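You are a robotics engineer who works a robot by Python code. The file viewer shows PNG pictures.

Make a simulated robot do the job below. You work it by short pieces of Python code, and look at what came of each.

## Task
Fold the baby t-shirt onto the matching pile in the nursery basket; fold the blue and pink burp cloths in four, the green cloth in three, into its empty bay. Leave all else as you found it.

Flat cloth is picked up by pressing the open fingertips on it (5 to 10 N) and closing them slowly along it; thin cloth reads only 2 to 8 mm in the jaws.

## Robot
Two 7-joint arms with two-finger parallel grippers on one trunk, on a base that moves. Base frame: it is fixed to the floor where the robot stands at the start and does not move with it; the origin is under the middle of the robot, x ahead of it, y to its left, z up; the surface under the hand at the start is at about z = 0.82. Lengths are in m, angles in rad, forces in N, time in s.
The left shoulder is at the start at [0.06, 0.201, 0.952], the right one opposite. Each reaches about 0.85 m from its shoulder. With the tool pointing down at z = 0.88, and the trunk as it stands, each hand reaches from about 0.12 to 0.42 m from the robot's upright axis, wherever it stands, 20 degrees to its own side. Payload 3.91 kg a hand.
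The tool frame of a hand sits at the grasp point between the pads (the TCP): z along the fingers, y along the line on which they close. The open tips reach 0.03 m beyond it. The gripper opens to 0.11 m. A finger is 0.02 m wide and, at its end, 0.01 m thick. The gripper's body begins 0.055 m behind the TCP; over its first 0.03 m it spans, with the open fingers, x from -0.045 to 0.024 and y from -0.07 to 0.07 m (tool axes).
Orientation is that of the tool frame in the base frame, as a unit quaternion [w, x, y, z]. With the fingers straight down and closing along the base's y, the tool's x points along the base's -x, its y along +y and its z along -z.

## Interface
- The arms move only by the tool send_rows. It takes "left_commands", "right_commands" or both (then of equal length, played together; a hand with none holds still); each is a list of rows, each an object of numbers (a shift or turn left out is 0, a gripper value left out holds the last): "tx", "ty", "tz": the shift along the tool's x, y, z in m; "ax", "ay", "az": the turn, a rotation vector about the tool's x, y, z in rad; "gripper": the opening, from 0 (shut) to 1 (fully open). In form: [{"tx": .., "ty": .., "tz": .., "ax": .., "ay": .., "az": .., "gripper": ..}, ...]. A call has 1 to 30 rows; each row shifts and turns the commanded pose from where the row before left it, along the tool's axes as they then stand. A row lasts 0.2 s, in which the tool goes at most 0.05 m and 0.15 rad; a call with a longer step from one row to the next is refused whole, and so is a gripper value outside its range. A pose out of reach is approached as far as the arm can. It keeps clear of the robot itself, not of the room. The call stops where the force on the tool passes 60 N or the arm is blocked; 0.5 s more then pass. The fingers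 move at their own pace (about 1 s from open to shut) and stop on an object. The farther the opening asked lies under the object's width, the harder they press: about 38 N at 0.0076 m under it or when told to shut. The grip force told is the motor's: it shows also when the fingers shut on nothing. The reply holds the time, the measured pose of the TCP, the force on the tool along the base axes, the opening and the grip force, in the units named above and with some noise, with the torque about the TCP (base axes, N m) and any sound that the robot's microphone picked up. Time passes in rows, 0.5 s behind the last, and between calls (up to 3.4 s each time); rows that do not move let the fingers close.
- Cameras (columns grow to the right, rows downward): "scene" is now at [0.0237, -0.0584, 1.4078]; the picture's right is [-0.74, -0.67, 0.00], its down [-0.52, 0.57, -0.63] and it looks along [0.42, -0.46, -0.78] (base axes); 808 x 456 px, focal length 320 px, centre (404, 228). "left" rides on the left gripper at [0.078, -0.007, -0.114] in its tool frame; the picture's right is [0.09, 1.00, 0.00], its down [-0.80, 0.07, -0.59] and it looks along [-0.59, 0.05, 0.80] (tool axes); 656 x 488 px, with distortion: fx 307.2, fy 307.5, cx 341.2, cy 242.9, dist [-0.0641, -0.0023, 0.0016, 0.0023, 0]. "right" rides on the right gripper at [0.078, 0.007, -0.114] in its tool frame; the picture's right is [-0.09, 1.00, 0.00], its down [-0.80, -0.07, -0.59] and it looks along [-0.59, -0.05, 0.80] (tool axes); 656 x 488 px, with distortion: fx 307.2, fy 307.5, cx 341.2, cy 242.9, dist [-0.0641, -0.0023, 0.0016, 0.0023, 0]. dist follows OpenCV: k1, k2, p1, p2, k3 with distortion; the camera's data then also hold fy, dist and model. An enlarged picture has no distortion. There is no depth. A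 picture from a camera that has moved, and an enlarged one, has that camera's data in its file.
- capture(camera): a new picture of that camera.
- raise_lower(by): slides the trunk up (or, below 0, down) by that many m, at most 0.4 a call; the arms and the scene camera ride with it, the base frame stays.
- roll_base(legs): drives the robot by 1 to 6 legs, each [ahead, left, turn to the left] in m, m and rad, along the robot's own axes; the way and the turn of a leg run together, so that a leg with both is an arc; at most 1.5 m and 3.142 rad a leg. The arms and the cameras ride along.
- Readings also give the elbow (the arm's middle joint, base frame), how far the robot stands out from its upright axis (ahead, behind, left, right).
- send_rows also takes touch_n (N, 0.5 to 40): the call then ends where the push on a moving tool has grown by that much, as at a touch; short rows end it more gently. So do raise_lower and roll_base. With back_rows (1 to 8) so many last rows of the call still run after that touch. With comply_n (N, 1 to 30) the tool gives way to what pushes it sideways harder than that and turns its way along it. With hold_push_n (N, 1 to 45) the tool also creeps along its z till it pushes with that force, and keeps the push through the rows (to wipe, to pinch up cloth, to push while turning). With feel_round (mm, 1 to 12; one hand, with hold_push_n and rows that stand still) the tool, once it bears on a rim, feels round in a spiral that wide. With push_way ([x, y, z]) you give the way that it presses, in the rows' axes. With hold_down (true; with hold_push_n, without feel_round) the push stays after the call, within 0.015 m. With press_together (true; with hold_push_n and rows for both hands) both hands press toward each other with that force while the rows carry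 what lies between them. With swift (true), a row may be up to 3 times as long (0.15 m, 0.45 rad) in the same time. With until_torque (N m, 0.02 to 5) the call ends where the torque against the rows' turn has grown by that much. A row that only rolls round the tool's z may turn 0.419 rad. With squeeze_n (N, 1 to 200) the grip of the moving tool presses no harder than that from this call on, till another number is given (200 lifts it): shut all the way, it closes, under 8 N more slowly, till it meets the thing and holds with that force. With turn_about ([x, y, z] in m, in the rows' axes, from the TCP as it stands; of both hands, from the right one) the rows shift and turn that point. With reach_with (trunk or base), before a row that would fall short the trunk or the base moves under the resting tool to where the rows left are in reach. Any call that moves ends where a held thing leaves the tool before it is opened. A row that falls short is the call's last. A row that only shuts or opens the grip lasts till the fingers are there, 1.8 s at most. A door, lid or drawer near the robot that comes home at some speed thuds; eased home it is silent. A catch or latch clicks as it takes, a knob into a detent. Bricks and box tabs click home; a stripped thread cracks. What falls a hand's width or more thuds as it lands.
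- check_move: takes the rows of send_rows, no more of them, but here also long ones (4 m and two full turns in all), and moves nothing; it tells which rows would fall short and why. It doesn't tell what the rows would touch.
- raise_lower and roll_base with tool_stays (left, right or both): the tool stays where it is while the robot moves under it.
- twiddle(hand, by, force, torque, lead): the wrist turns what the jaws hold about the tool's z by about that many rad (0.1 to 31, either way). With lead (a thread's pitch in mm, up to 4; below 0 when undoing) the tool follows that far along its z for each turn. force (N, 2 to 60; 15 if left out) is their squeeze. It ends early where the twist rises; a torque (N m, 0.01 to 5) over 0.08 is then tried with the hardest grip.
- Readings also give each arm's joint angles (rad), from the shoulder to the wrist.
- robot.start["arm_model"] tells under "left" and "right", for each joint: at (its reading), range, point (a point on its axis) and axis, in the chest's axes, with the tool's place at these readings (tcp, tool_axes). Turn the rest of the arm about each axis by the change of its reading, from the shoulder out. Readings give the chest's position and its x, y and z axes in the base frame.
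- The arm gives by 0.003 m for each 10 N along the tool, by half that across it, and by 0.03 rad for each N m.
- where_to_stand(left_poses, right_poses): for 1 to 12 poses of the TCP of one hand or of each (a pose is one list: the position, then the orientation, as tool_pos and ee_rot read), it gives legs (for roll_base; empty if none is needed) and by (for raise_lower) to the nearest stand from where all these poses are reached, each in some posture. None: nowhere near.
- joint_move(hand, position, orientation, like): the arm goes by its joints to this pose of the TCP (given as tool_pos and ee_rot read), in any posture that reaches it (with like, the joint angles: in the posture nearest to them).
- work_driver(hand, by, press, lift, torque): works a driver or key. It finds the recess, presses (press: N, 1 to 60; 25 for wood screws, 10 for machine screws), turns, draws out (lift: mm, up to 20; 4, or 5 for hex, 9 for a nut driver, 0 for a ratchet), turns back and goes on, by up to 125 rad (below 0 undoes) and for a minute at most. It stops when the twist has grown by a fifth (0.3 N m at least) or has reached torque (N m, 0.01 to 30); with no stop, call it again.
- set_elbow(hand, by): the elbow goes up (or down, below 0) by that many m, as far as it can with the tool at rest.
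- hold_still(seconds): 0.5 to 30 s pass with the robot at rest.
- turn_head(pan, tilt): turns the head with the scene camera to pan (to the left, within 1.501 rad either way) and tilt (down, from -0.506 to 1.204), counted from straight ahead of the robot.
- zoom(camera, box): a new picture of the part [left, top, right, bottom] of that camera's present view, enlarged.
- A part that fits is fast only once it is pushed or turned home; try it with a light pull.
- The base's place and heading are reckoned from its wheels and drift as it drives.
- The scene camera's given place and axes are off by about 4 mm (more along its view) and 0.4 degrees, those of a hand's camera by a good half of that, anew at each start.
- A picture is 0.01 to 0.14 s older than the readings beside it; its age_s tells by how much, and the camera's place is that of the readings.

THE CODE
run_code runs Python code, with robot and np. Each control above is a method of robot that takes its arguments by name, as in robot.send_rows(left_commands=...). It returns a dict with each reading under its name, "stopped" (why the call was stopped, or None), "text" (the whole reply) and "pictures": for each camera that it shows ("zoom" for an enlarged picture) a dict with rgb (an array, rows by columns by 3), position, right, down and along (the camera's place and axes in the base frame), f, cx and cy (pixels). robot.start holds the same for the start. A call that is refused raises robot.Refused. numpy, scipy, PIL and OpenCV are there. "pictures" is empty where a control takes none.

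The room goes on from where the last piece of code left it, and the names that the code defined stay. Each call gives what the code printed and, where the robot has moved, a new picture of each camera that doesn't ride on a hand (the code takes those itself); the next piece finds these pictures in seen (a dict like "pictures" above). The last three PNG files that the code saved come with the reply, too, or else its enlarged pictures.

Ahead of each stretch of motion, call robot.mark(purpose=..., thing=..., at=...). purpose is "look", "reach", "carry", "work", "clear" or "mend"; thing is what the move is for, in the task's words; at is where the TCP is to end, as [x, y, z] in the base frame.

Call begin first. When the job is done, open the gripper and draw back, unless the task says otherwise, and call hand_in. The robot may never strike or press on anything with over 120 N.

Request:
begin()

```text
The code runs in /workdir/runs/start0.
clock: 0.0
left_tool_pos: [0.4429, -0.0511, 1.0743]
left_ee_rot: [0.0, 0.0, 1.0, 0.0]
left_ft_force: [0.0, 0.0, 0.0]
left_torque: [0.0, 0.0, 0.0]
left_grip_width: 0.11
left_grasp_force: 0.1
left_joint angles: [-0.742, 0.661, -0.002, 1.051, -0.257, 1.667, 0.745]
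left_elbow: [0.213, 0.161, 1.25]
right_tool_pos: [0.3171, -0.4666, 1.0346]
right_ee_rot: [-0.001, 0.001, 1.0, 0.0]
right_ft_force: [0.0, 0.0, 0.0]
right_torque: [0.0, 0.0, 0.0]
right_grip_width: 0.11
right_grasp_force: 0.1
right_joint angles: [0.469, -0.045, -0.054, 1.538, -0.307, 1.473, -0.52]
right_elbow: [0.046, -0.311, 1.271]
trunk travel left (down, up): [-0.396, 0.194]
robot x, y, heading: [-0.0014, -0.0004, -0.002]
stands out: [0.5, 0.29, 0.3, 0.54]
chest position: [0.0013, -0.0011, 0.9514]
chest axes: [[1.0, 0.0, -0.0014], [0.0, 1.0, 0.0011], [0.0014, -0.0011, 1.0]]
head pan, tilt: [-0.831, 0.888]
at 0 s; pictures: scene
```

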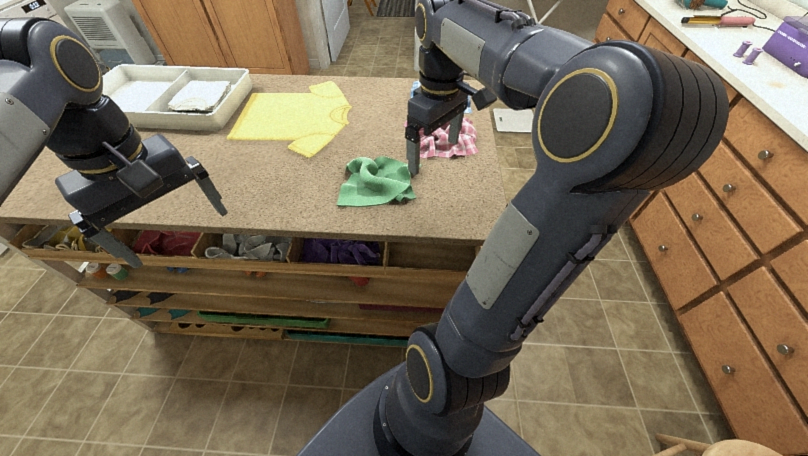

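```python
import numpy as np, cv2
from PIL import Image
print(robot.start.keys())
print(robot.start['text'])
print(robot.start['arm_model'])
for k,v in robot.start['pictures'].items():
    print(k,{a:b for a,b in v.items() if a!='rgb'})
L=robot.capture(camera='left'); R=robot.capture(camera='right')
print(L['text'])
for r in (L,R):
  for k,v in r['pictures'].items():
    print(k,{a:b for a,b in v.items() if a!='rgb'})
    Image.fromarray(v['rgb']).save(k+'0.png')
z=robot.zoom(camera='scene',box=[90,40,500,270])
Image.fromarray(z['pictures']['zoom']['rgb']).save('z0.png')
print({a:b for a,b in z['pictures']['zoom'].items() if a!='rgb'}, z['pictures']['zoom']['rgb'].shape)
```

```text
dict_keys(['stopped', 'text', 'clock', 'left_tool_pos', 'left_ee_rot', 'left_ft_force', 'left_torque', 'left_grip_width', 'left_grasp_force', 'left_joint angles', 'left_elbow', 'right_tool_pos', 'right_ee_rot', 'right_ft_force', 'right_torque', 'right_grip_width', 'right_grasp_force', 'right_joint angles', 'right_elbow', 'trunk travel left (down, up)', 'robot x, y, heading', 'stands out', 'chest position', 'chest axes', 'head pan, tilt', 'pictures', 'arm_model'])
clock: 0.0
left_tool_pos: [0.4429, -0.0511, 1.0743]
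left_ee_rot: [0.0, 0.0, 1.0, 0.0]
left_ft_force: [0.0, 0.0, 0.0]
left_torque: [0.0, 0.0, 0.0]
left_grip_width: 0.11
left_grasp_force: 0.1
left_joint angles: [-0.742, 0.661, -0.002, 1.051, -0.257, 1.667, 0.745]
left_elbow: [0.213, 0.161, 1.25]
right_tool_pos: [0.3171, -0.4666, 1.0346]
right_ee_rot: [-0.001, 0.001, 1.0, 0.0]
right_ft_force: [0.0, 0.0, 0.0]
right_torque: [0.0, 0.0, 0.0]
right_grip_width: 0.11
right_grasp_force: 0.1
right_joint angles: [0.469, -0.045, -0.054, 1.538, -0.307, 1.473, -0.52]
right_elbow: [0.046, -0.311, 1.271]
trunk travel left (down, up): [-0.396, 0.194]
robot x, y, heading: [-0.0014, -0.0004, -0.002]
stands out: [0.5, 0.29, 0.3, 0.54]
chest position: [0.0013, -0.0011, 0.9514]
chest axes: [[1.0, 0.0, -0.0014], [0.0, 1.0, 0.0011], [0.0014, -0.0011, 1.0]]
head pan, tilt: [-0.831, 0.888]
{'left': {'at': [-0.74159, 0.66218, -0.00175, 1.05069, -0.25639, 1.66627, 0.74613], 'range': [[-2.25147, 2.25147], [-1.46608, 2.05949], [-2.56563, 2.56563], [0.03491, 2.6529], [-2.86234, 2.86234], [-2.00713, 2.00713], [-3.00197, 3.00197]], 'point': [[0.0589, 0.1471, -0.151], [0.0587, 0.2025, 0.0001], [0.1045, 0.1904, 0.0897], [0.2115, 0.1624, 0.2989], [0.2845, 0.0949, 0.3086], [0.4395, -0.0484, 0.3294], [0.4397, -0.0485, 0.2594]], 'axis': [[-0.0013, 0.344, 0.939], [0.6759, 0.6924, -0.2527], [-0.4521, 0.1187, -0.884], [0.6749, 0.6936, -0.252], [-0.7308, 0.6756, -0.0977], [0.6788, 0.7343, 0.0003], [-0.002, 0.0015, 1.0]], 'slides': [False, False, False, False, False, False, False], 'tcp': [0.4399, -0.0487, 0.1243], 'tool_axes': [[-1.0, 0.0001, -0.002], [0.0001, 1.0, -0.0014], [0.002, -0.0015, -1.0]]}, 'right': {'at': [0.46932, -0.0452, -0.05463, 1.53781, -0.30648, 1.47253, -0.51976], 'range': [[-2.25147, 2.25147], [-1.46608, 2.05949], [-2.56563, 2.56563], [0.03491, 2.6529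], [-2.86234, 2.86234], [-2.00713, 2.00713], [-3.00197, 3.00197]], 'point': [[0.0589, -0.1453, -0.1507], [0.0587, -0.2003, 0.0005], [0.0545, -0.233, 0.0964], [0.0446, -0.3093, 0.3202], [0.1308, -0.3587, 0.3106], [0.314, -0.4639, 0.2902], [0.3141, -0.464, 0.2202]], 'axis': [[0.0013, 0.3418, -0.9398], [0.4518, 0.8382, 0.3055], [-0.0416, -0.3223, 0.9457], [0.4998, 0.8129, 0.299], [0.8633, -0.4955, -0.096], [0.4977, 0.8674, -0.0014], [0.0012, -0.0022, -1.0]], 'slides': [False, False, False, False, False, False, False], 'tcp': [0.3142, -0.4643, 0.0852], 'tool_axes': [[-1.0, 0.0011, -0.0012], [0.0011, 1.0, -0.0022], [0.0012, -0.0022, -1.0]]}}
scene {'position': array([ 0.0237, -0.0584,  1.4078]), 'right': array([-7.384e-01, -6.743e-01,  3.000e-04]), 'down': array([-0.5244,  0.574 , -0.6288]), 'along': array([ 0.4239, -0.4645, -0.7775]), 'f': 320.2, 'cx': 404.0, 'cy': 228.0, 'age_s': 0.034}
right {'position': array([ 0.2396, -0.4598,  1.148 ]), 'right': array([ 0.0871,  0.9962, -0.0014]), 'down': array([ 0.8025, -0.0693,  0.5926]), 'along': array([ 0.5904, -0.0528, -0.8055]), 'f': 307.2, 'cx': 341.2, 'cy': 242.9, 'fy': 307.5, 'dist': array([-0.0641, -0.0023,  0.0016,  0.0023,  0.    ]), 'model': 'radial', 'age_s': 0.043}
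left {'position': array([ 0.3649, -0.0582,  1.187 ]), 'right': array([-8.980e-02,  9.959e-01, -1.000e-04]), 'down': array([0.8019, 0.0724, 0.5931]), 'along': array([ 0.5908,  0.0532, -0.8051]), 'f': 307.2, 'cx': 341.2, 'cy': 242.9, 'fy': 307.5, 'dist': array([-0.0641, -0.0023,  0.0016,  0.0023,  0.    ]), 'model': 'radial', 'age_s': 0.048}
taken
left {'position': array([ 0.3649, -0.0582,  1.187 ]), 'right': array([-8.980e-02,  9.959e-01, -1.000e-04]), 'down': array([0.8019, 0.0724, 0.5931]), 'along': array([ 0.5908,  0.0532, -0.8051]), 'f': 307.2, 'cx': 341.2, 'cy': 242.9, 'fy': 307.5, 'dist': array([-0.0641, -0.0023,  0.0016,  0.0023,  0.    ]), 'model': 'radial', 'age_s': 0.048}
right {'position': array([ 0.2396, -0.4598,  1.148 ]), 'right': array([ 0.0871,  0.9962, -0.0014]), 'down': array([ 0.8025, -0.0693,  0.5926]), 'along': array([ 0.5904, -0.0528, -0.8055]), 'f': 307.2, 'cx': 341.2, 'cy': 242.9, 'fy': 307.5, 'dist': array([-0.0641, -0.0023,  0.0016,  0.0023,  0.    ]), 'model': 'radial', 'age_s': 0.043}
{'position': array([ 0.0237, -0.0584,  1.4078]), 'right': array([-7.384e-01, -6.743e-01,  3.000e-04]), 'down': array([-0.5244,  0.574 , -0.6288]), 'along': array([ 0.4239, -0.4645, -0.7775]), 'f': 631.1, 'cx': 618.8, 'cy': 371.9, 'age_s': 0.034} (456, 808, 3)
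at 0 s; pictures: left0.png, right0.png, z0.png
```

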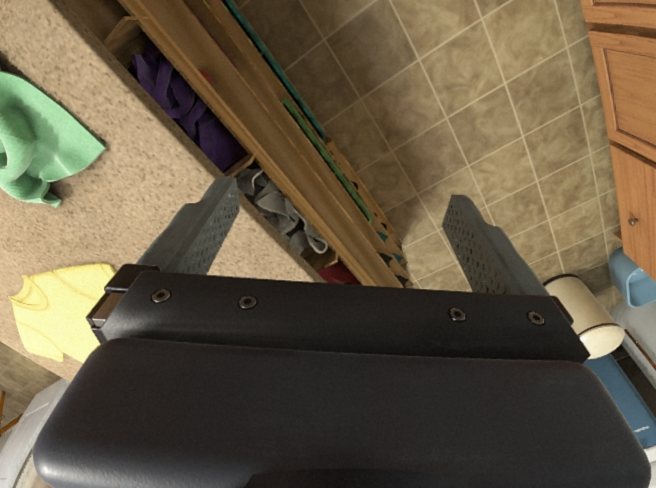

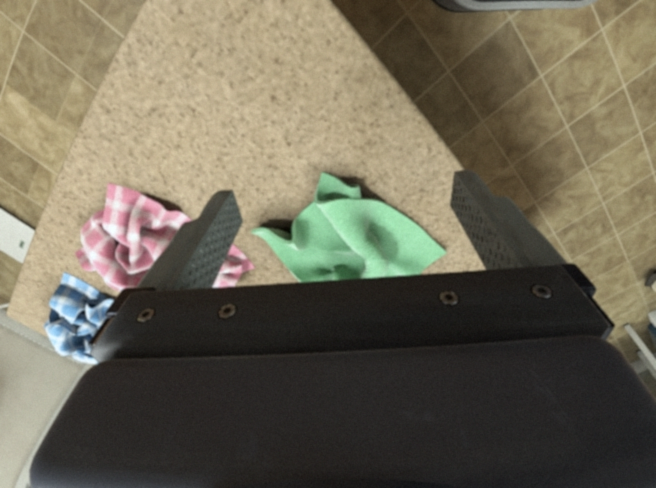

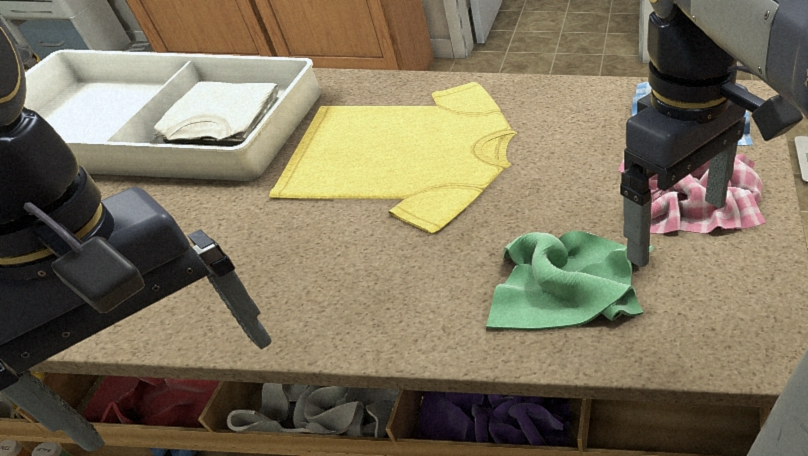

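```python
from scipy.spatial.transform import Rotation as Rot
ZT=0.82
def ray(p,u,v):
    if 'dist' in p and p.get('dist') is not None:
        K=np.array([[p['f'],0,p['cx']],[0,p['fy'],p['cy']],[0,0,1]])
        x,y=cv2.undistortPoints(np.array([[[u,v]]],float),K,np.array(p['dist'],float))[0,0]
    else:
        x,y=(u-p['cx'])/p['f'],(v-p['cy'])/p['f']
    return np.array(p['along'])+x*np.array(p['right'])+y*np.array(p['down'])
def hit(p,u,v,z=None):
    z=ZT if z is None else z
    d=ray(p,u,v); o=np.array(p['position']); return o+d*(z-o[2])/d[2]
def proj(p,P):
    P=np.asarray(P,float); d=P-np.array(p['position'])
    zz=d@np.array(p['along']); x=d@np.array(p['right'])/zz; y=d@np.array(p['down'])/zz
    if 'dist' in p and p.get('dist') is not None:
        k1,k2,p1,p2,k3=p['dist']; r2=x*x+y*y; f=1+k1*r2+k2*r2*r2+k3*r2**3
        x,y=x*f+2*p1*x*y+p2*(r2+2*x*x), y*f+p1*(r2+2*y*y)+2*p2*x*y
        bad=r2>3.5
        u=np.where(bad|(zz<=0),-1e4,x*p['f']+p['cx']); v=y*p['fy']+p['cy']
        return np.stack([u,v],-1)
    return np.stack([np.where(zz<=0,-1e4,x*p['f']+p['cx']),y*p['f']+p['cy']],-1)
S0=robot.start['pictures']['scene']
for n,(u,v) in dict(frontL=(0,218),frontM=(250,229),frontR=(484,239),backM=(300,75),backR=(480,79),shirtH1=(228,139),shirtH2=(253,93),green=(378,180),pink=(447,140)).items():
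    print(n,hit(S0,u,v).round(3))
R0=R['pictures']['right']; L0=L['pictures']['left']
for uv in [(335,0),(455,165),(147,0),(10,315),(445,253)]: print(uv,hit(R0,*uv).round(3))
for uv in [(55,0),(320,282),(107,149)]: print(uv,hit(L0,*uv).round(3))
for i,b in enumerate([[90,50,270,150],[210,65,370,165],[320,70,520,220]]):
    z=robot.zoom(camera='scene',box=b); globals()['Z%d'%i]=z['pictures']['zoom']
    Image.fromarray(z['pictures']['zoom']['rgb']).save(f'z{i}.png')
```

```text
frontL [1.087 0.227 0.82 ]
frontM [ 0.61  -0.163  0.82 ]
frontR [ 0.187 -0.51   0.82 ]
backM [ 1.15  -0.699  0.82 ]
backR [ 0.621 -1.139  0.82 ]
shirtH1 [ 0.975 -0.305  0.82 ]
shirtH2 [ 1.163 -0.504  0.82 ]
green [ 0.508 -0.485  0.82 ]
pink [ 0.479 -0.751  0.82 ]
(335, 0) [ 0.22  -0.464  0.82 ]
(455, 165) [ 0.382 -0.344  0.82 ]
(147, 0) [ 0.198 -0.631  0.82 ]
(10, 315) [ 0.59  -1.106  0.82 ]
(445, 253) [ 0.509 -0.342  0.82 ]
(55, 0) [ 0.349 -0.359  0.82 ]
(320, 282) [ 0.717 -0.061  0.82 ]
(107, 149) [ 0.513 -0.343  0.82 ]
at 0 s; pictures: z0.png, z1.png, z2.png
```

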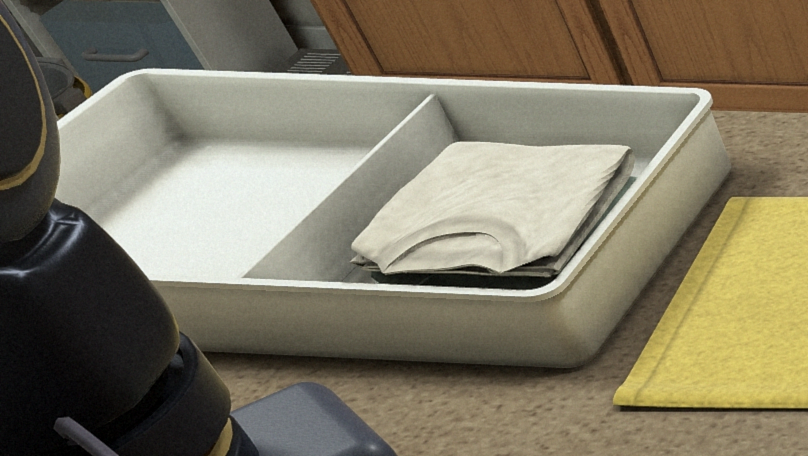

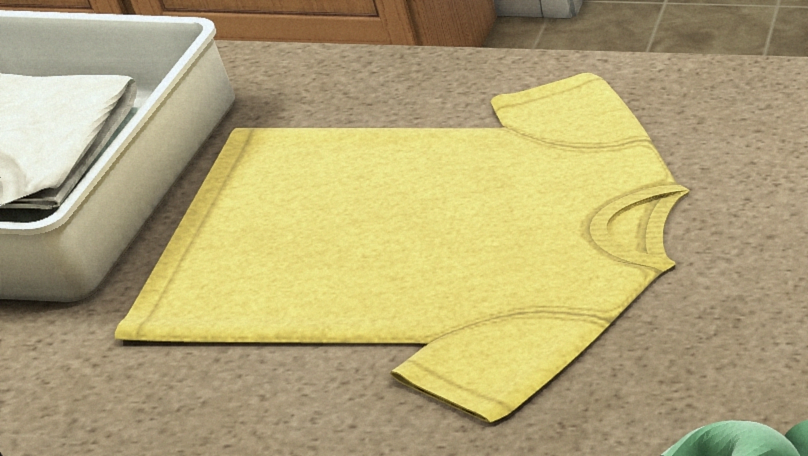

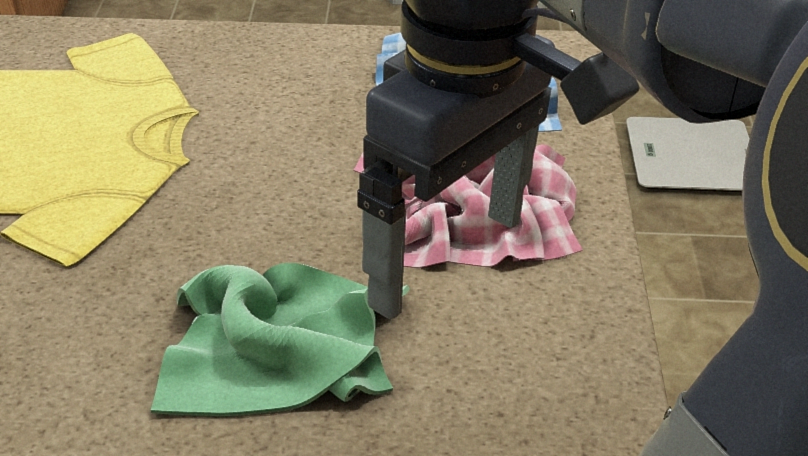

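```python
TH=np.radians(-50.7); TO=np.array([0.187,-0.51])
def TA(): return np.array([np.cos(TH),np.sin(TH)]),np.array([-np.sin(TH),np.cos(TH)])
def W(a,b,z=None):
    A,B=TA(); xy=TO+a*A+b*B; return np.array([xy[0],xy[1],ZT if z is None else z])
def T(P):
    A,B=TA(); d=np.asarray(P)[...,:2]-TO
    return np.stack([d@A,d@B,np.asarray(P)[...,2]],-1)
def ortho(p,a0,a1,b0,b1,s=800,z=None,grid=0.05,name=None,pts=None):
    z=ZT if z is None else z
    h,w=int((a1-a0)*s),int((b1-b0)*s)
    aa=a1-(np.arange(h)+.5)/s; bb=b1-(np.arange(w)+.5)/s
    Bm,Am=np.meshgrid(bb,aa); A,B=TA()
    P=np.zeros((h,w,3)); P[...,:2]=TO+Am[...,None]*A+Bm[...,None]*B; P[...,2]=z
    uv=proj(p,P).astype(np.float32)
    im=cv2.remap(np.ascontiguousarray(p['rgb']),uv[...,0]-0.5*0,uv[...,1]-0.5*0,cv2.INTER_CUBIC)
    raw=im.copy()
    if grid:
        ov=im.copy()
        for a in np.arange(np.ceil(a0/grid)*grid,a1,grid):
            y=int(round((a1-a)*s)); cv2.line(ov,(0,y),(w,y),(255,255,255),1)
        for b in np.arange(np.ceil(b0/grid)*grid,b1,grid):
            x=int(round((b1-b)*s)); cv2.line(ov,(x,0),(x,h),(255,255,255),1)
        im=cv2.addWeighted(ov,0.25,im,0.75,0)
        g2=grid if grid*s>45 else 2*grid
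        for a in np.arange(np.ceil(a0/g2)*g2,a1,g2):
            y=int(round((a1-a)*s)); cv2.putText(im,'%.2f'%a,(2,y+4),0,0.4,(255,0,0),1)
        for b in np.arange(np.ceil(b0/g2)*g2,b1,g2):
            x=int(round((b1-b)*s)); cv2.putText(im,'%.2f'%b,(x-15,12),0,0.4,(0,0,255),1)
    if pts is not None:
        for q in pts: cv2.circle(im,(int(round((b1-q[1])*s)),int(round((a1-q[0])*s))),4,(255,0,255),1)
    if name: Image.fromarray(im).save(name)
    return raw
ortho(S0,-0.1,0.9,-0.1,1.5,s=750,name='o.png')
for n,(u,v) in dict(h1=(116,339),h2=(234,128),arm1=(428,344),sl1a=(391,374),sl1b=(494,422),n1=(676,266),n2=(689,190),sl2b=(593,73),sl2a=(491,100),arm2=(504,128)).items():
    print(n,T(hit(Z1,u,v,0.823)).round(3))
for n,(u,v) in dict(p1=(352,247),p2=(560,260),p3=(632,147),p4=(455,142)).items():
    print(n,[T(hit(Z0,u,v,z)).round(3) for z in (0.85,0.87)])
for n,(u,v) in dict(r1=(555,295),r2=(712,90),r3=(128,70),d1=(435,95),d2=(243,277)).items():
    print(n,[T(hit(Z0,u,v,z)).round(3) for z in (0.88,0.9)])
print(T(hit(Z0,590,367)),T(hit(Z0,732,170)))
print(T(np.array([0,0,0.])))
```

```text
h1 [0.335 0.739 0.823]
h2 [0.607 0.757 0.823]
arm1 [0.341 0.531 0.823]
sl1a [0.308 0.546 0.823]
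sl1b [0.263 0.468 0.823]
n1 [0.439 0.382 0.823]
n2 [0.538 0.388 0.823]
sl2b [0.71  0.494 0.823]
sl2a [0.662 0.567 0.823]
arm2 [0.619 0.546 0.823]
p1 [array([0.474, 0.978, 0.85 ]), array([0.44 , 0.949, 0.87 ])]
p2 [array([0.465, 0.82 , 0.85 ]), array([0.432, 0.797, 0.87 ])]
p3 [array([0.63 , 0.834, 0.85 ]), array([0.591, 0.809, 0.87 ])]
p4 [array([0.63 , 0.977, 0.85 ]), array([0.591, 0.948, 0.87 ])]
r1 [array([0.373, 0.77 , 0.88 ]), array([0.342, 0.747, 0.9  ])]
r2 [array([0.665, 0.771, 0.88 ]), array([0.622, 0.747, 0.9  ])]
r3 [array([0.673, 1.251, 0.88 ]), array([0.63, 1.21, 0.9 ])]
d1 [array([0.644, 0.984, 0.88 ]), array([0.603, 0.953, 0.9  ])]
d2 [array([0.383, 0.988, 0.88 ]), array([0.352, 0.956, 0.9  ])]
[0.38039338 0.77622443 0.82      ] [0.65490584 0.77337907 0.82      ]
[-0.51310073  0.17831613  0.        ]
at 0 s; pictures: o.png
```

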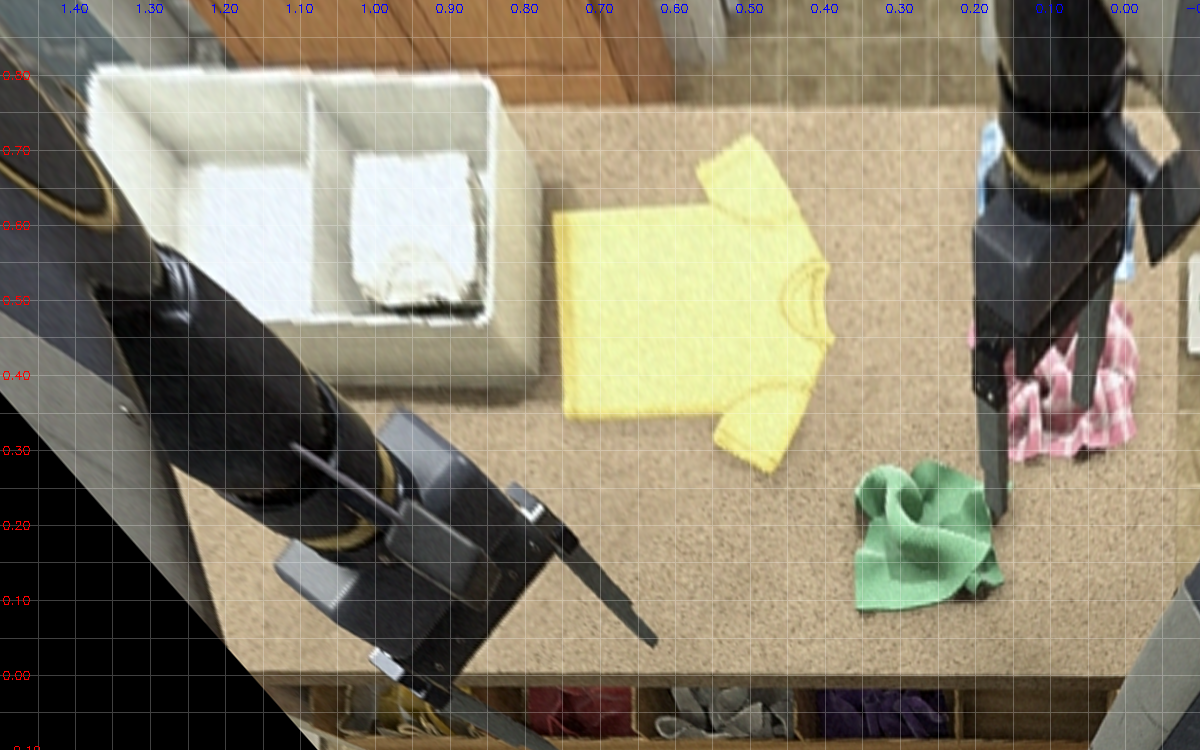

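```python
for n,(u,v) in dict(rc1=(640,240),rc2=(715,430),rc0=(590,110),scale1=(497,131),scale2=(532,133),fridge=(330,65),shelfR=(440,348),shelfL=(160,335),base1=(300,455),base2=(400,368),base3=(485,405),base4=(535,455),stool=(690,440),fr2=(415,60),door=(348,35)).items():
    print(n,T(hit(S0,u,v,0.0)).round(2),hit(S0,u,v,0.3).round(2))
AM=robot.start['arm_model']
def fk(hand,q):
    m=AM[hand]; Rm=np.eye(3); t=np.zeros(3); pts=[];axs=[]
    for i in range(7):
        ax=np.array(m['axis'][i]); ax=ax/np.linalg.norm(ax); p=np.array(m['point'][i])
        pts.append(Rm@p+t); axs.append(Rm@ax)
        Ri=Rot.from_rotvec(ax*(q[i]-m['at'][i])).as_matrix(); ti=p-Ri@p
        t=Rm@ti+t; Rm=Rm@Ri
    return Rm@np.array(m['tcp'])+t, Rm@np.array(m['tool_axes']).T, np.array(pts),np.array(axs)
for h in ('left','right'):
    m=AM[h];P=np.array(m['point']);print(np.linalg.norm(np.diff(P,axis=0),axis=1).round(3),np.linalg.norm(P[3]-P[1]),np.linalg.norm(P[5]-P[3]),np.linalg.norm(P[5]-m['tcp']))
    print(fk(h,np.zeros(7))[0].round(3),fk(h,np.zeros(7))[2].round(3))
def Rdown(yaw,tilt=0,tdir=0):
    # tool down; yaw: heading of -x_tool (base frame); tilt: tip leans toward heading tdir
    R0_=Rot.from_euler('z',yaw)*Rot.from_quat([0,1,0,0])
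    ax=np.array([np.sin(tdir),-np.cos(tdir),0])
    return Rot.from_rotvec(ax*tilt)*R0_
def quat(Rr):
    x,y,z,w=Rr.as_quat(); return [w,x,y,z]
def unq(q): return Rot.from_quat([q[1],q[2],q[3],q[0]])
for tilt in (0,0.4,0.8):
  for x in (0.4,0.5,0.6,0.65,0.7,0.75,0.8,0.85):
    r=robot.where_to_stand(left_poses=[[x,0.2,0.85]+quat(Rdown(0,tilt,0))])
    print(tilt,x,r['text'].replace('\n',' | '))
```

```text
rc1 [ 0.67 -1.08  0.  ] [-0.17 -1.36  0.3 ]
rc2 [-0.22 -0.99  0.  ] [-0.57 -0.77  0.3 ]
rc0 [ 1.99 -1.21  0.  ] [ 0.41 -2.23  0.3 ]
scale1 [ 1.66 -0.42  0.  ] [ 0.72 -1.63  0.3 ]
scale2 [ 1.64 -0.68  0.  ] [ 0.56 -1.75  0.3 ]
fridge [2.66 1.04 0.  ] [ 2.11 -1.51  0.3 ]
shelfR [0.02 0.03 0.  ] [ 0.18 -0.41  0.3 ]
shelfL [0.01 1.27 0.  ] [0.93 0.21 0.3 ]
base1 [-0.38  0.54  0.  ] [0.29 0.09 0.3 ]
base2 [-0.07  0.2   0.  ] [ 0.24 -0.27  0.3 ]
base3 [-0.19 -0.14  0.  ] [-0.03 -0.37  0.3 ]
base4 [-0.34 -0.31  0.  ] [-0.2  -0.36  0.3 ]
stool [-0.26 -0.89  0.  ] [-0.52 -0.7   0.3 ]
fr2 [2.81 0.23 0.  ] [ 1.69 -2.01  0.3 ]
door [3.38 0.99 0.  ] [ 2.44 -1.98  0.3 ]
[0.161 0.101 0.237 0.1   0.212 0.07 ] 0.33799007381874396 0.31201104147129155 0.20510060945789513
[0.058 0.497 0.803] [[ 0.059  0.147 -0.151]
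 [ 0.059  0.202  0.   ]
 [ 0.059  0.237  0.095]
 [ 0.058  0.319  0.317]
 [ 0.058  0.353  0.411]
 [ 0.058  0.426  0.61 ]
 [ 0.058  0.45   0.676]]
[0.161 0.101 0.237 0.1   0.212 0.07 ] 0.3380649345909747 0.3120537133251261 0.2050004878042977
[ 0.058 -0.493  0.804] [[ 0.059 -0.145 -0.151]
 [ 0.059 -0.2    0.001]
 [ 0.059 -0.235  0.096]
 [ 0.058 -0.316  0.318]
 [ 0.058 -0.35   0.412]
 [ 0.058 -0.423  0.611]
 [ 0.058 -0.446  0.677]]
0 0.4 legs: [] | by: 0.0
0 0.5 legs: [] | by: 0.0
0 0.6 legs: [[0.075, 0.0, 0.0]] | by: 0.0
0 0.65 legs: [[0.075, 0.0, 0.0]] | by: 0.0
0 0.7 legs: [[0.15, 0.0, 0.0]] | by: 0.0
0 0.75 legs: [[0.225, 0.0, 0.0]] | by: 0.0
0 0.8 legs: [[0.225, 0.0, 0.0]] | by: 0.0
0 0.85 legs: [[0.3, 0.0, 0.0]] | by: 0.0
0.4 0.4 legs: [] | by: 0.0
0.4 0.5 legs: [] | by: 0.0
0.4 0.6 legs: [] | by: 0.0
0.4 0.65 legs: [] | by: 0.0
0.4 0.7 legs: [[0.075, 0.0, 0.0]] | by: 0.0
0.4 0.75 legs: [[0.15, 0.0, 0.0]] | by: 0.0
0.4 0.8 legs: [[0.15, 0.0, 0.0]] | by: 0.0
0.4 0.85 legs: [[0.225, 0.0, 0.0]] | by: 0.0
0.8 0.4 legs: [] | by: 0.0
0.8 0.5 legs: [] | by: 0.0
0.8 0.6 legs: [] | by: 0.0
0.8 0.65 legs: [] | by: 0.0
0.8 0.7 legs: [] | by: 0.0
0.8 0.75 legs: [[0.075, 0.0, 0.0]] | by: 0.0
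0.8 0.8 legs: [[0.075, 0.0, 0.0]] | by: 0.0
0.8 0.85 legs: [[0.15, 0.0, 0.0]] | by: 0.0
at 0 s; pictures: scene
```

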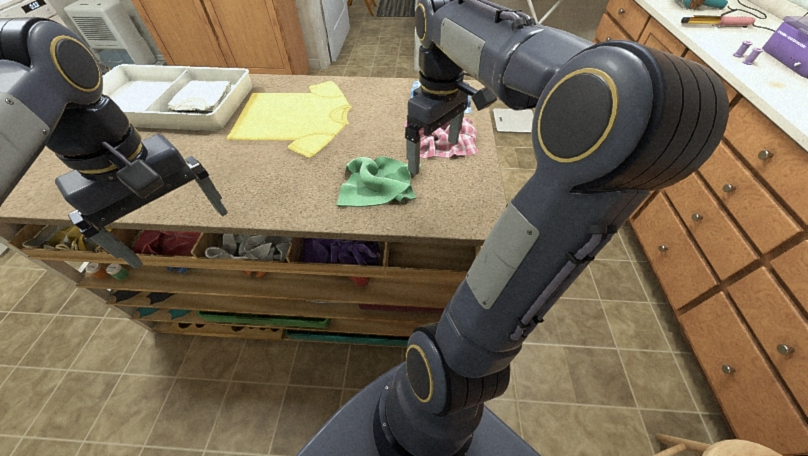

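```python
from scipy.optimize import least_squares
def ik(hand,p,Rt,q0=None,tries=1,marg=0.05,rng=np.random.default_rng(0)):
    # p, Rt in chest frame
    rg=np.array(AM[hand]['range']); lo,hi=rg[:,0]+marg,rg[:,1]-marg
    best=None
    for t in range(tries):
        q=np.clip(np.array(AM[hand]['at'] if q0 is None else q0,float),lo,hi) if t==0 else rng.uniform(lo,hi)
        for it in range(80):
            pp,Rm,P,A=fk(hand,q)
            e=np.r_[p-pp,0.3*Rot.from_matrix(Rt@Rm.T).as_rotvec()]
            if np.linalg.norm(e)<2e-4: break
            J=np.vstack([np.cross(A,pp-P).T,0.3*A.T])
            free=np.ones(7,bool)
            for _ in range(3):
                Jf=J*free; dq=Jf.T@np.linalg.solve(Jf@Jf.T+4e-4*np.eye(6),e)
                bad=((q<=lo+1e-9)&(dq<0))|((q>=hi-1e-9)&(dq>0))
                if not bad.any(): break
                free&=~bad
            dq*=min(1,0.3/np.abs(dq).max()); q=np.clip(q+dq,lo,hi)
        n=np.linalg.norm(e)
        if best is None or n<best[1]: best=(q,n)
        if n<1e-3: break
    return best
for dz in (0,0.1,0.19):
  for tilt in (0,0.3,0.5,0.8):
    out=[]
    for y in (0.2,0.1,0.0):
      q=None;last=None
      for x in np.arange(0.4,0.95,0.02):
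        q,e=ik('left',np.array([x,y,0.85-0.951-dz]),Rdown(0,tilt,0).as_matrix(),q)
        if e<2e-3: last=x
        else: break
      out.append(None if last is None else round(last,2))
    print(dz,tilt,out)
r=robot.check_move(left_commands=[dict(tx=-0.22,ty=0.25,tz=0.22)]);print(r['text'])
```

```text
0 0 [np.float64(0.7), np.float64(0.68), np.float64(0.66)]
0 0.3 [np.float64(0.76), np.float64(0.74), np.float64(0.72)]
0 0.5 [np.float64(0.8), np.float64(0.78), np.float64(0.76)]
0 0.8 [np.float64(0.84), np.float64(0.82), np.float64(0.82)]
0.1 0 [np.float64(0.7), np.float64(0.7), np.float64(0.66)]
0.1 0.3 [np.float64(0.76), np.float64(0.76), np.float64(0.72)]
0.1 0.5 [np.float64(0.8), np.float64(0.8), np.float64(0.76)]
0.1 0.8 [np.float64(0.84), np.float64(0.82), np.float64(0.74)]
0.19 0 [np.float64(0.7), np.float64(0.68), np.float64(0.66)]
0.19 0.3 [np.float64(0.76), np.float64(0.74), np.float64(0.72)]
0.19 0.5 [np.float64(0.78), np.float64(0.78), np.float64(0.76)]
0.19 0.8 [np.float64(0.82), np.float64(0.82), np.float64(0.8)]
every row is in reach
at 0 s; pictures: scene
```

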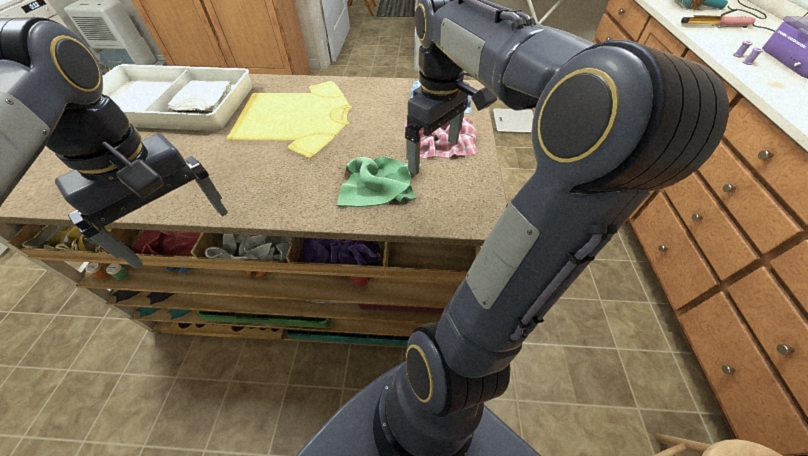

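```python
from scipy.interpolate import PchipInterpolator
from scipy.spatial.transform import Slerp
ST=dict(robot.start)
def upd(r):
    for k,v in r.items():
        if k not in('pictures',): ST[k]=v
    return r
def pose(h): return np.array(ST[h+'_tool_pos'],float),unq(ST[h+'_ee_rot'])
def base(): return np.array(ST['robot x, y, heading'],float)
def RW(x,y,z):
    bx,by,h=base(); return np.array([bx+x*np.cos(h)-y*np.sin(h),by+x*np.sin(h)+y*np.cos(h),z])
def WR(P):
    bx,by,h=base(); d=np.array(P[:2])-[bx,by]; return np.array([d[0]*np.cos(h)+d[1]*np.sin(h),-d[0]*np.sin(h)+d[1]*np.cos(h),P[2]])
def plan(wps,v=0.04,w=0.13,ease=True):
    # wps: {hand:[(pos,Rot,grip or None),...]} equal lengths -> {hand: list of (pos,Rot,grip)}
    hs=list(wps); n=len(wps[hs[0]]); D={}
    for h in hs:
        p,Rr=pose(h); g=GR[h]; P=[p];Q=[Rr];G=[g]
        for (pp,rr,gg) in wps[h]:
            P.append(np.array(pp,float)); Q.append(Q[-1] if rr is None else rr); G.append(G[-1] if gg is None else gg)
        D[h]=(np.array(P),Q,np.array(G,float))
    vs=np.broadcast_to(v,(n,))
    dt=np.array([max(max(np.linalg.norm(D[h][0][i+1]-D[h][0][i])/vs[i],(D[h][1][i].inv()*D[h][1][i+1]).magnitude()/w,0.3) for h in hs) for i in range(n)])
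    t=np.r_[0,np.cumsum(dt)]
    N=int(np.ceil(t[-1]))+(1 if ease else 0)
    while True:
        wt=np.ones(N)
        if ease and N>=3: wt[0]=wt[-1]=0.5
        s=np.minimum(np.cumsum(wt)/wt.sum()*t[-1],t[-1]); out={};ok=True
        for h in hs:
            P,Q,G=D[h]
            pp=PchipInterpolator(t,P)(s) if n>1 else P[0]+(P[1]-P[0])*(s/t[-1])[:,None]
            qq=Slerp(t,Rot.concatenate(Q))(s); gg=np.interp(s,t,G)
            out[h]=[(pp[i],qq[i],gg[i]) for i in range(N)]
            if np.linalg.norm(np.diff(np.vstack([P[:1],pp]),axis=0),axis=1).max()>0.0495: ok=False
        if ok: return out
        N+=1
def torows(h,seq,start=None):
    p,Rr=pose(h) if start is None else start; rows=[]
    for (pp,qq,g) in seq:
        d=Rr.inv().apply(pp-p); a=(Rr.inv()*qq).as_rotvec()
        row=dict(tx=float(d[0]),ty=float(d[1]),tz=float(d[2]),ax=float(a[0]),ay=float(a[1]),az=float(a[2]))
        if g is not None: row['gripper']=float(np.clip(g,0,1))
        rows.append(row); p,Rr=pp,qq
    return rows
GR={'left':1.0,'right':1.0}
def rep(hs=('left','right')):
    for h in hs:
        p,Rr=pose(h); print(h,'T',T(p).round(4),'F',np.round(ST[h+'_ft_force'],1),'w',ST[h+'_grip_width'],'gf',ST[h+'_grasp_force'],'elb',np.round(WR(ST[h+'_elbow']),2),'q',np.round(ST[h+'_joint angles'],2))
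def go(left=None,right=None,v=0.04,w=0.13,check=False,quiet=False,ease=True,**kw):
    wps={h:x for h,x in (('left',left),('right',right)) if x}
    seq=plan(wps,v,w,ease); rows={h:torows(h,seq[h]) for h in seq}; N=len(next(iter(rows.values())))
    if check:
        k=int(np.ceil(N/30))
        rr={h+'_commands':torows(h,seq[h][::-1][::k][::-1]) for h in seq}
        r=robot.check_move(**rr); print('check',N,r['text']); return r
    nch=int(np.ceil(N/30)); sz=int(np.ceil(N/nch))
    for i in range(0,N,sz):
        r=upd(robot.send_rows(**{h+'_commands':rows[h][i:i+sz] for h in rows},**kw))
        for h in rows: GR[h]=rows[h][min(i+sz,N)-1]['gripper']
        if r['stopped']: print('STOPPED',r['stopped']); break
    if not quiet:
        rep(list(rows))
        for h in rows: print(' err',h,((pose(h)[0]-seq[h][-1][0])*1000).round(1),round((pose(h)[1].inv()*seq[h][-1][1]).magnitude(),3),'rows',N)
        extra=[l for l in r['text'].split('\n') if not any(l.startswith(k) for k in ('clock','left_','right_','trunk','robot x','stands','chest','head'))]
        if extra: print(extra)
    return r
def cap(c,name=None):
    p=robot.capture(camera=c)['pictures'][c]
    if name: Image.fromarray(p['rgb']).save(name)
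    return p
def zoom(c,box,name=None):
    p=robot.zoom(camera=c,box=[float(x) for x in box])['pictures']['zoom']
    if name: Image.fromarray(p['rgb']).save(name)
    return p
robot.mark(purpose='reach',thing='baby t-shirt',at=[0.32,0.30,1.07])
r=go(left=[(RW(0.32,0.30,1.07),Rdown(0),None)],right=[(RW(0.32,-0.30,1.07),Rdown(0),None)])
print(r['text'])
robot.mark(purpose='look',thing='aisle round the table',at=[0.32,0.30,1.07])
r=upd(robot.turn_head(pan=-1.5,tilt=0.888))
```

```text
left T [-0.5439  0.6146  1.0702] F [ 0.   0.  -0.2] w 0.11 gf 0.1 elb [0.01 0.33 1.26] q [-0.36 -0.17 -0.24  1.72 -0.39  1.63  0.11]
right T [-0.0802  0.2343  1.0701] F [-0.1 -0.1  0. ] w 0.11 gf 0.2 elb [ 0.01 -0.3   1.27] q [ 0.25 -0.17  0.26  1.72 -0.31  1.59  0.01]
 err left [-1.1  1.2  0.2] 0.002 rows 11
 err right [-0.5  1.5  0.1] 0.003 rows 11
["left joints allow a turn about the tool's z of: [3.142, -2.967]", "right joints allow a turn about the tool's z of: [3.142, -2.967]"]
clock: 3.1
left_tool_pos: [0.3181, 0.3002, 1.0702]
left_ee_rot: [-0.001, 0.0, 1.0, 0.0]
left_ft_force: [0.0, 0.0, -0.2]
left_torque: [0.0, 0.0, -0.01]
left_grip_width: 0.11
left_grasp_force: 0.1
left_joint angles: [-0.365, -0.166, -0.244, 1.716, -0.389, 1.628, 0.11]
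left_elbow: [0.008, 0.334, 1.258]
right_tool_pos: [0.3175, -0.2995, 1.0701]
right_ee_rot: [-0.001, 0.001, 1.0, 0.0]
right_ft_force: [-0.1, -0.1, 0.0]
right_torque: [0.01, -0.01, 0.0]
right_grip_width: 0.11
right_grasp_force: 0.2
right_joint angles: [0.246, -0.168, 0.265, 1.719, -0.307, 1.592, 0.012]
right_elbow: [0.005, -0.303, 1.269]
left joints allow a turn about the tool's z of: [3.142, -2.967]
right joints allow a turn about the tool's z of: [3.142, -2.967]
trunk travel left (down, up): [-0.396, 0.194]
robot x, y, heading: [-0.0014, -0.0004, -0.002]
stands out: [0.36, 0.29, 0.4, 0.37]
chest position: [0.0006, -0.0, 0.9514]
chest axes: [[1.0, 0.0001, -0.0007], [-0.0001, 1.0, -0.0001], [0.0007, 0.0001, 1.0]]
head pan, tilt: [-0.831, 0.888]
at 5 s; pictures: scene
```

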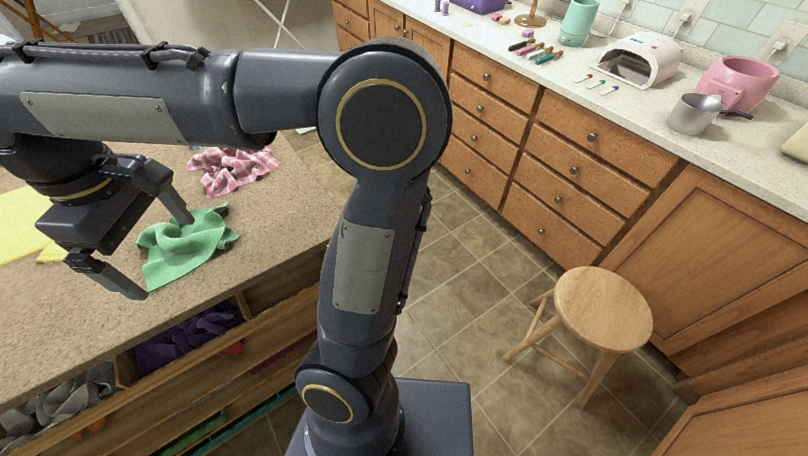

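```python
S1=seen['scene']
ortho(S1,-1.2,2.0,-1.6,0.6,s=330,z=0.0,grid=0.2,name='f.png')
for n,(u,v) in dict(leg1=(503,358),leg2=(580,408),leg3=(532,305),c1=(440,170),c2=(560,265),c3=(680,400)).items(): print(n,T(hit(S1,u,v,0)).round(2))
for z in (0.45,0.55): print([T(hit(S1,u,v,z)).round(2) for u,v in ((555,300),(603,308),(600,351))])
print([T(hit(S1,u,v,0.9)).round(2) for u,v in ((450,36),(680,155),(800,215))])
for z in (0.2,0.3,0.4): print([WR(hit(S1,u,v,z)).round(2) for u,v in ((470,383),(472,450),(400,378),(287,450))])
```

```text
leg1 [-0.36 -0.48  0.  ]
leg2 [-0.67 -0.59  0.  ]
leg3 [-0.27 -0.77  0.  ]
c1 [ 0.73 -1.03  0.  ]
c2 [-0.2  -1.07 -0.  ]
c3 [-0.88 -0.93  0.  ]
[array([-0.36, -0.57,  0.45]), array([-0.47, -0.67,  0.45]), array([-0.54, -0.54,  0.45])]
[array([-0.37, -0.49,  0.55]), array([-0.47, -0.59,  0.55]), array([-0.54, -0.47,  0.55])]
[array([ 0.57, -0.84,  0.9 ]), array([-0.34, -0.83,  0.9 ]), array([-0.58, -0.83,  0.9 ])]
[array([-0.23, -0.38,  0.2 ]), array([-0.23, -0.18,  0.2 ]), array([ 0.01, -0.37,  0.2 ]), array([ 0.35, -0.14,  0.2 ])]
[array([-0.21, -0.35,  0.3 ]), array([-0.21, -0.17,  0.3 ]), array([ 0.01, -0.35,  0.3 ]), array([ 0.32, -0.14,  0.3 ])]
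[array([-0.2 , -0.33,  0.4 ]), array([-0.19, -0.17,  0.4 ]), array([ 0.01, -0.33,  0.4 ]), array([ 0.29, -0.13,  0.4 ])]
at 5 s; pictures: f.png
```

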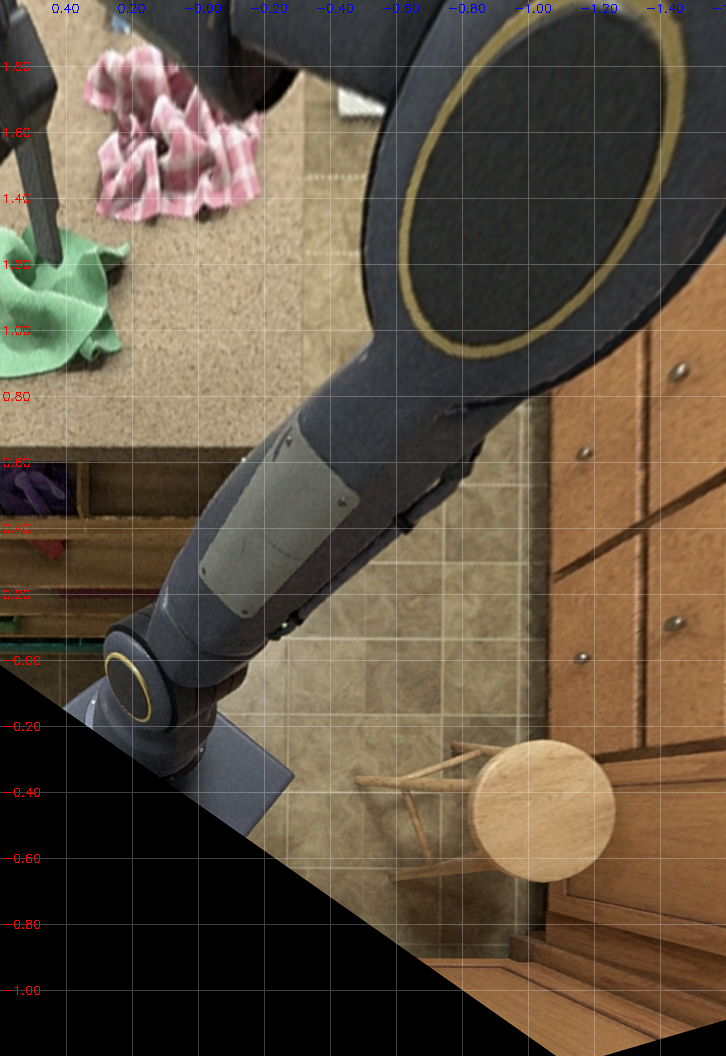

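```python
r=upd(robot.turn_head(pan=0.15,tilt=0.7))
S2=cap('scene')
ortho(S2,-1.5,2.5,0.0,3.6,s=270,z=0.0,grid=0.2,name='f.png')
```

```text
at 7 s; pictures: scene, f.png
```

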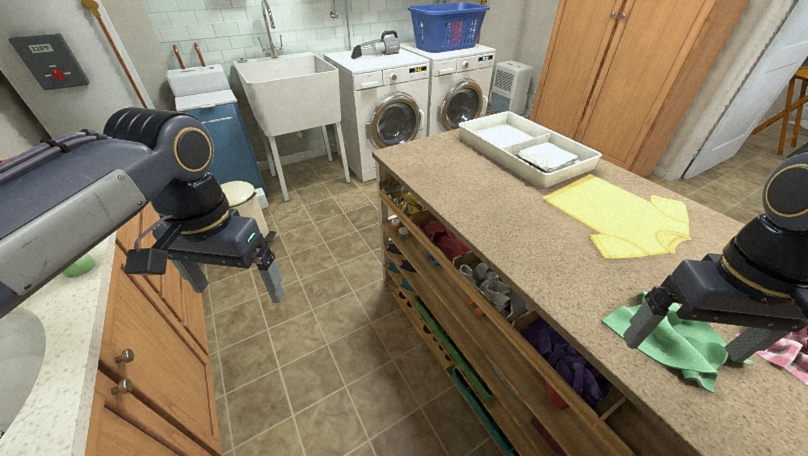

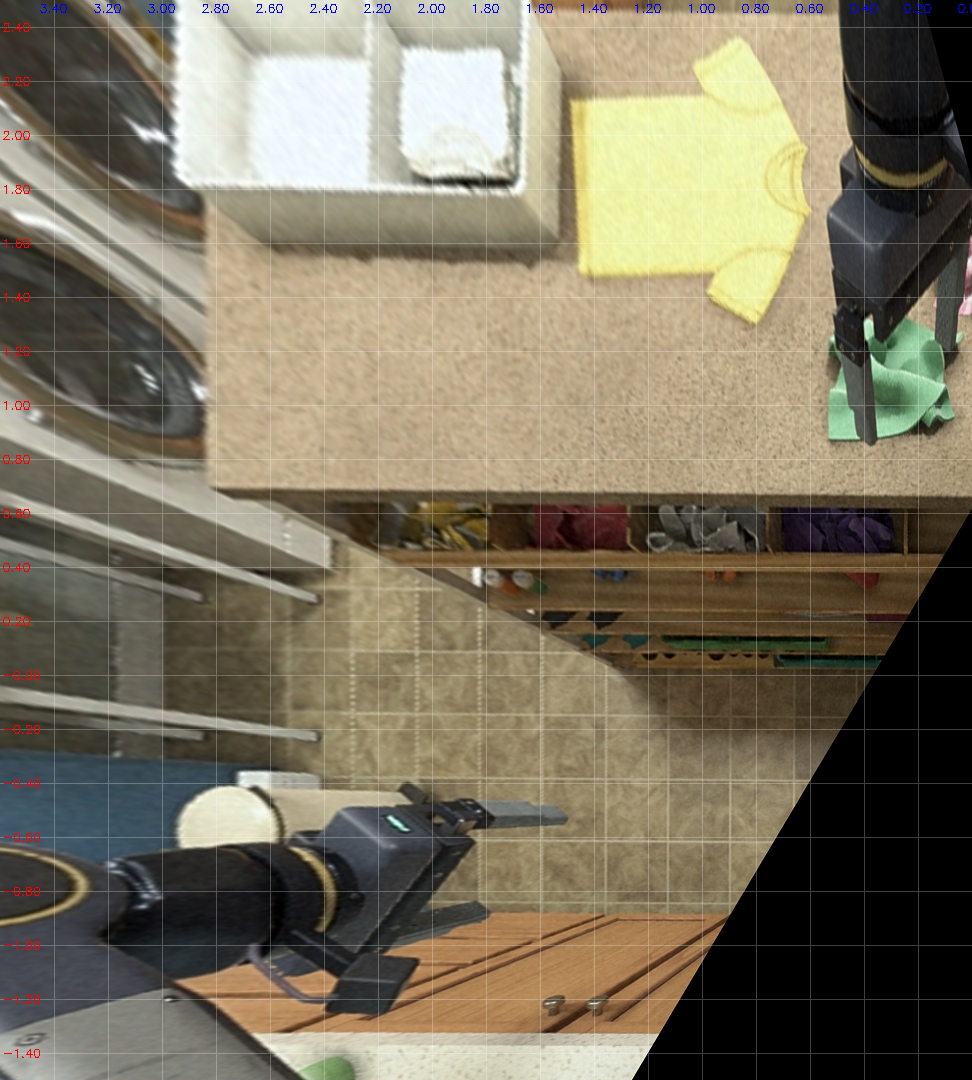

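```python
for n,(u,v) in dict(cab=(645,178),wall=(670,183),door=(690,178),wash=(362,182),bin=(272,250),sink1=(287,200),sink2=(349,182),cabL=(215,400)).items(): print(n,T(hit(S2,u,v,0)).round(2))
for n,(u,v) in dict(tFL=(373,152),tF=(700,452),tB=(640,180),tB2=(735,222)).items(): print(n,T(hit(S2,u,v)).round(3))
for z in (0.82,0.9): print([T(hit(S2,u,v,z)).round(2) for u,v in ((115,235),(85,455))])
ZB2=zoom('scene',[450,100,610,195],'z0.png')
ZB3=zoom('scene',[460,30,808,230],'z1.png')
ZB4=zoom('scene',[330,130,600,400],'z2.png')
```

```text
cab [2.46 1.2  0.  ]
wall [2.56 1.05 0.  ]
door [2.79 1.01 0.  ]
wash [0.38 2.37 0.  ]
bin [-0.46  1.92  0.  ]
sink1 [-0.23  2.43  0.  ]
sink2 [0.29 2.42 0.  ]
cabL [-0.88  1.12  0.  ]
tFL [0.015 1.321 0.82 ]
tF [0.001 0.125 0.82 ]
tB [0.734 0.643 0.82 ]
tB2 [0.743 0.362 0.82 ]
[array([-0.84,  1.24,  0.82]), array([-0.84,  0.62,  0.82])]
[array([-0.8 ,  1.11,  0.9 ]), array([-0.8 ,  0.57,  0.9 ])]
at 7 s; pictures: z0.png, z1.png, z2.png
```

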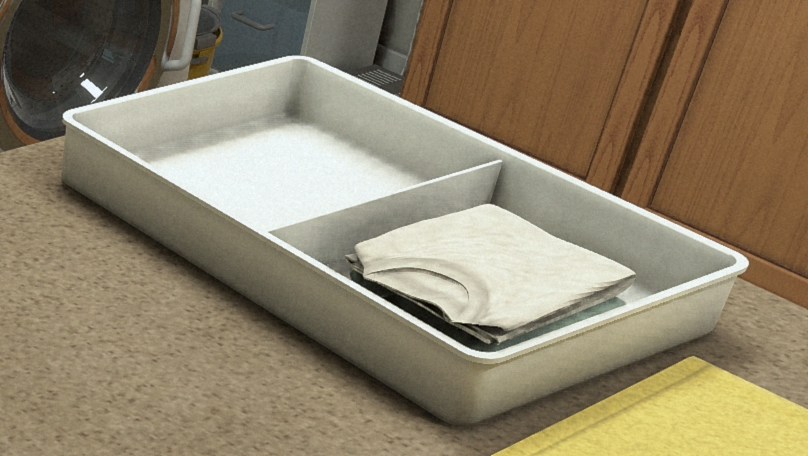

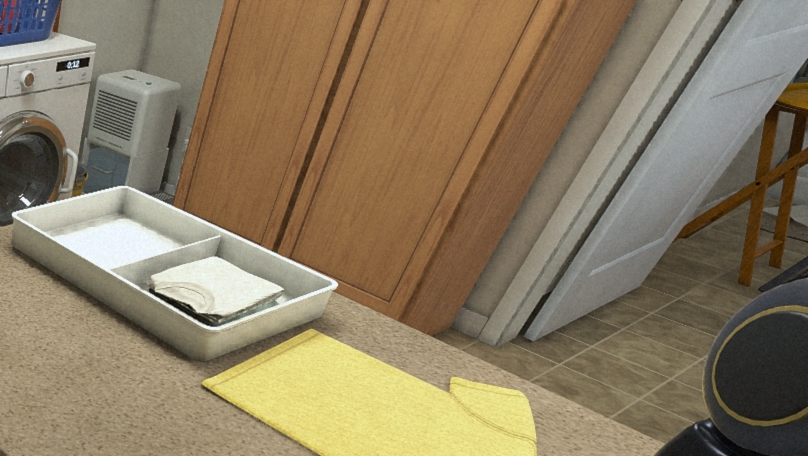

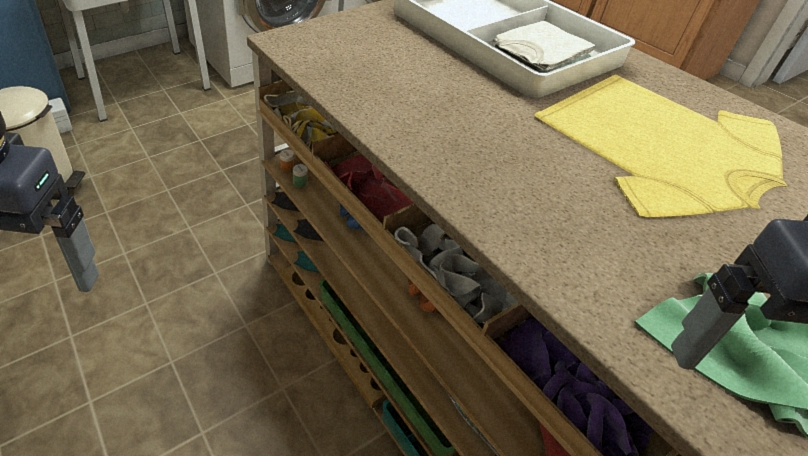

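```python
def baseT():
    b=base(); t=T(np.array([b[0],b[1],0.])); return np.array([t[0],t[1],(b[2]-TH+np.pi)%(2*np.pi)-np.pi])
def legs_to(wps,start=None):
    c=baseT() if start is None else np.array(start); out=[]
    for w in wps:
        w=np.array(w,float); th=(w[2]-c[2]+np.pi)%(2*np.pi)-np.pi; d=w[:2]-c[:2]
        ang=-(c[2]+th/2); s=1 if abs(th)<1e-6 else (th/2)/np.sin(th/2)
        out.append([float(s*(d[0]*np.cos(ang)-d[1]*np.sin(ang))),float(s*(d[0]*np.sin(ang)+d[1]*np.cos(ang))),float(th)]); c=w
    return out
robot.mark(purpose='reach',thing='baby t-shirt',at=list(W(0.5,0.6,1.07)))
lg=legs_to([(-0.42,0.33,np.pi/2)]); print(lg)
r=upd(robot.roll_base(legs=lg)); print(r['stopped'],baseT(),ST['stands out'])
```

```text
[[0.17915921647766608, -0.037321682846079014, 0.6879143960337712]]
None [-0.4221322   0.33271786  1.56588193] [0.36, 0.29, 0.4, 0.37]
at 9 s; pictures: scene
```

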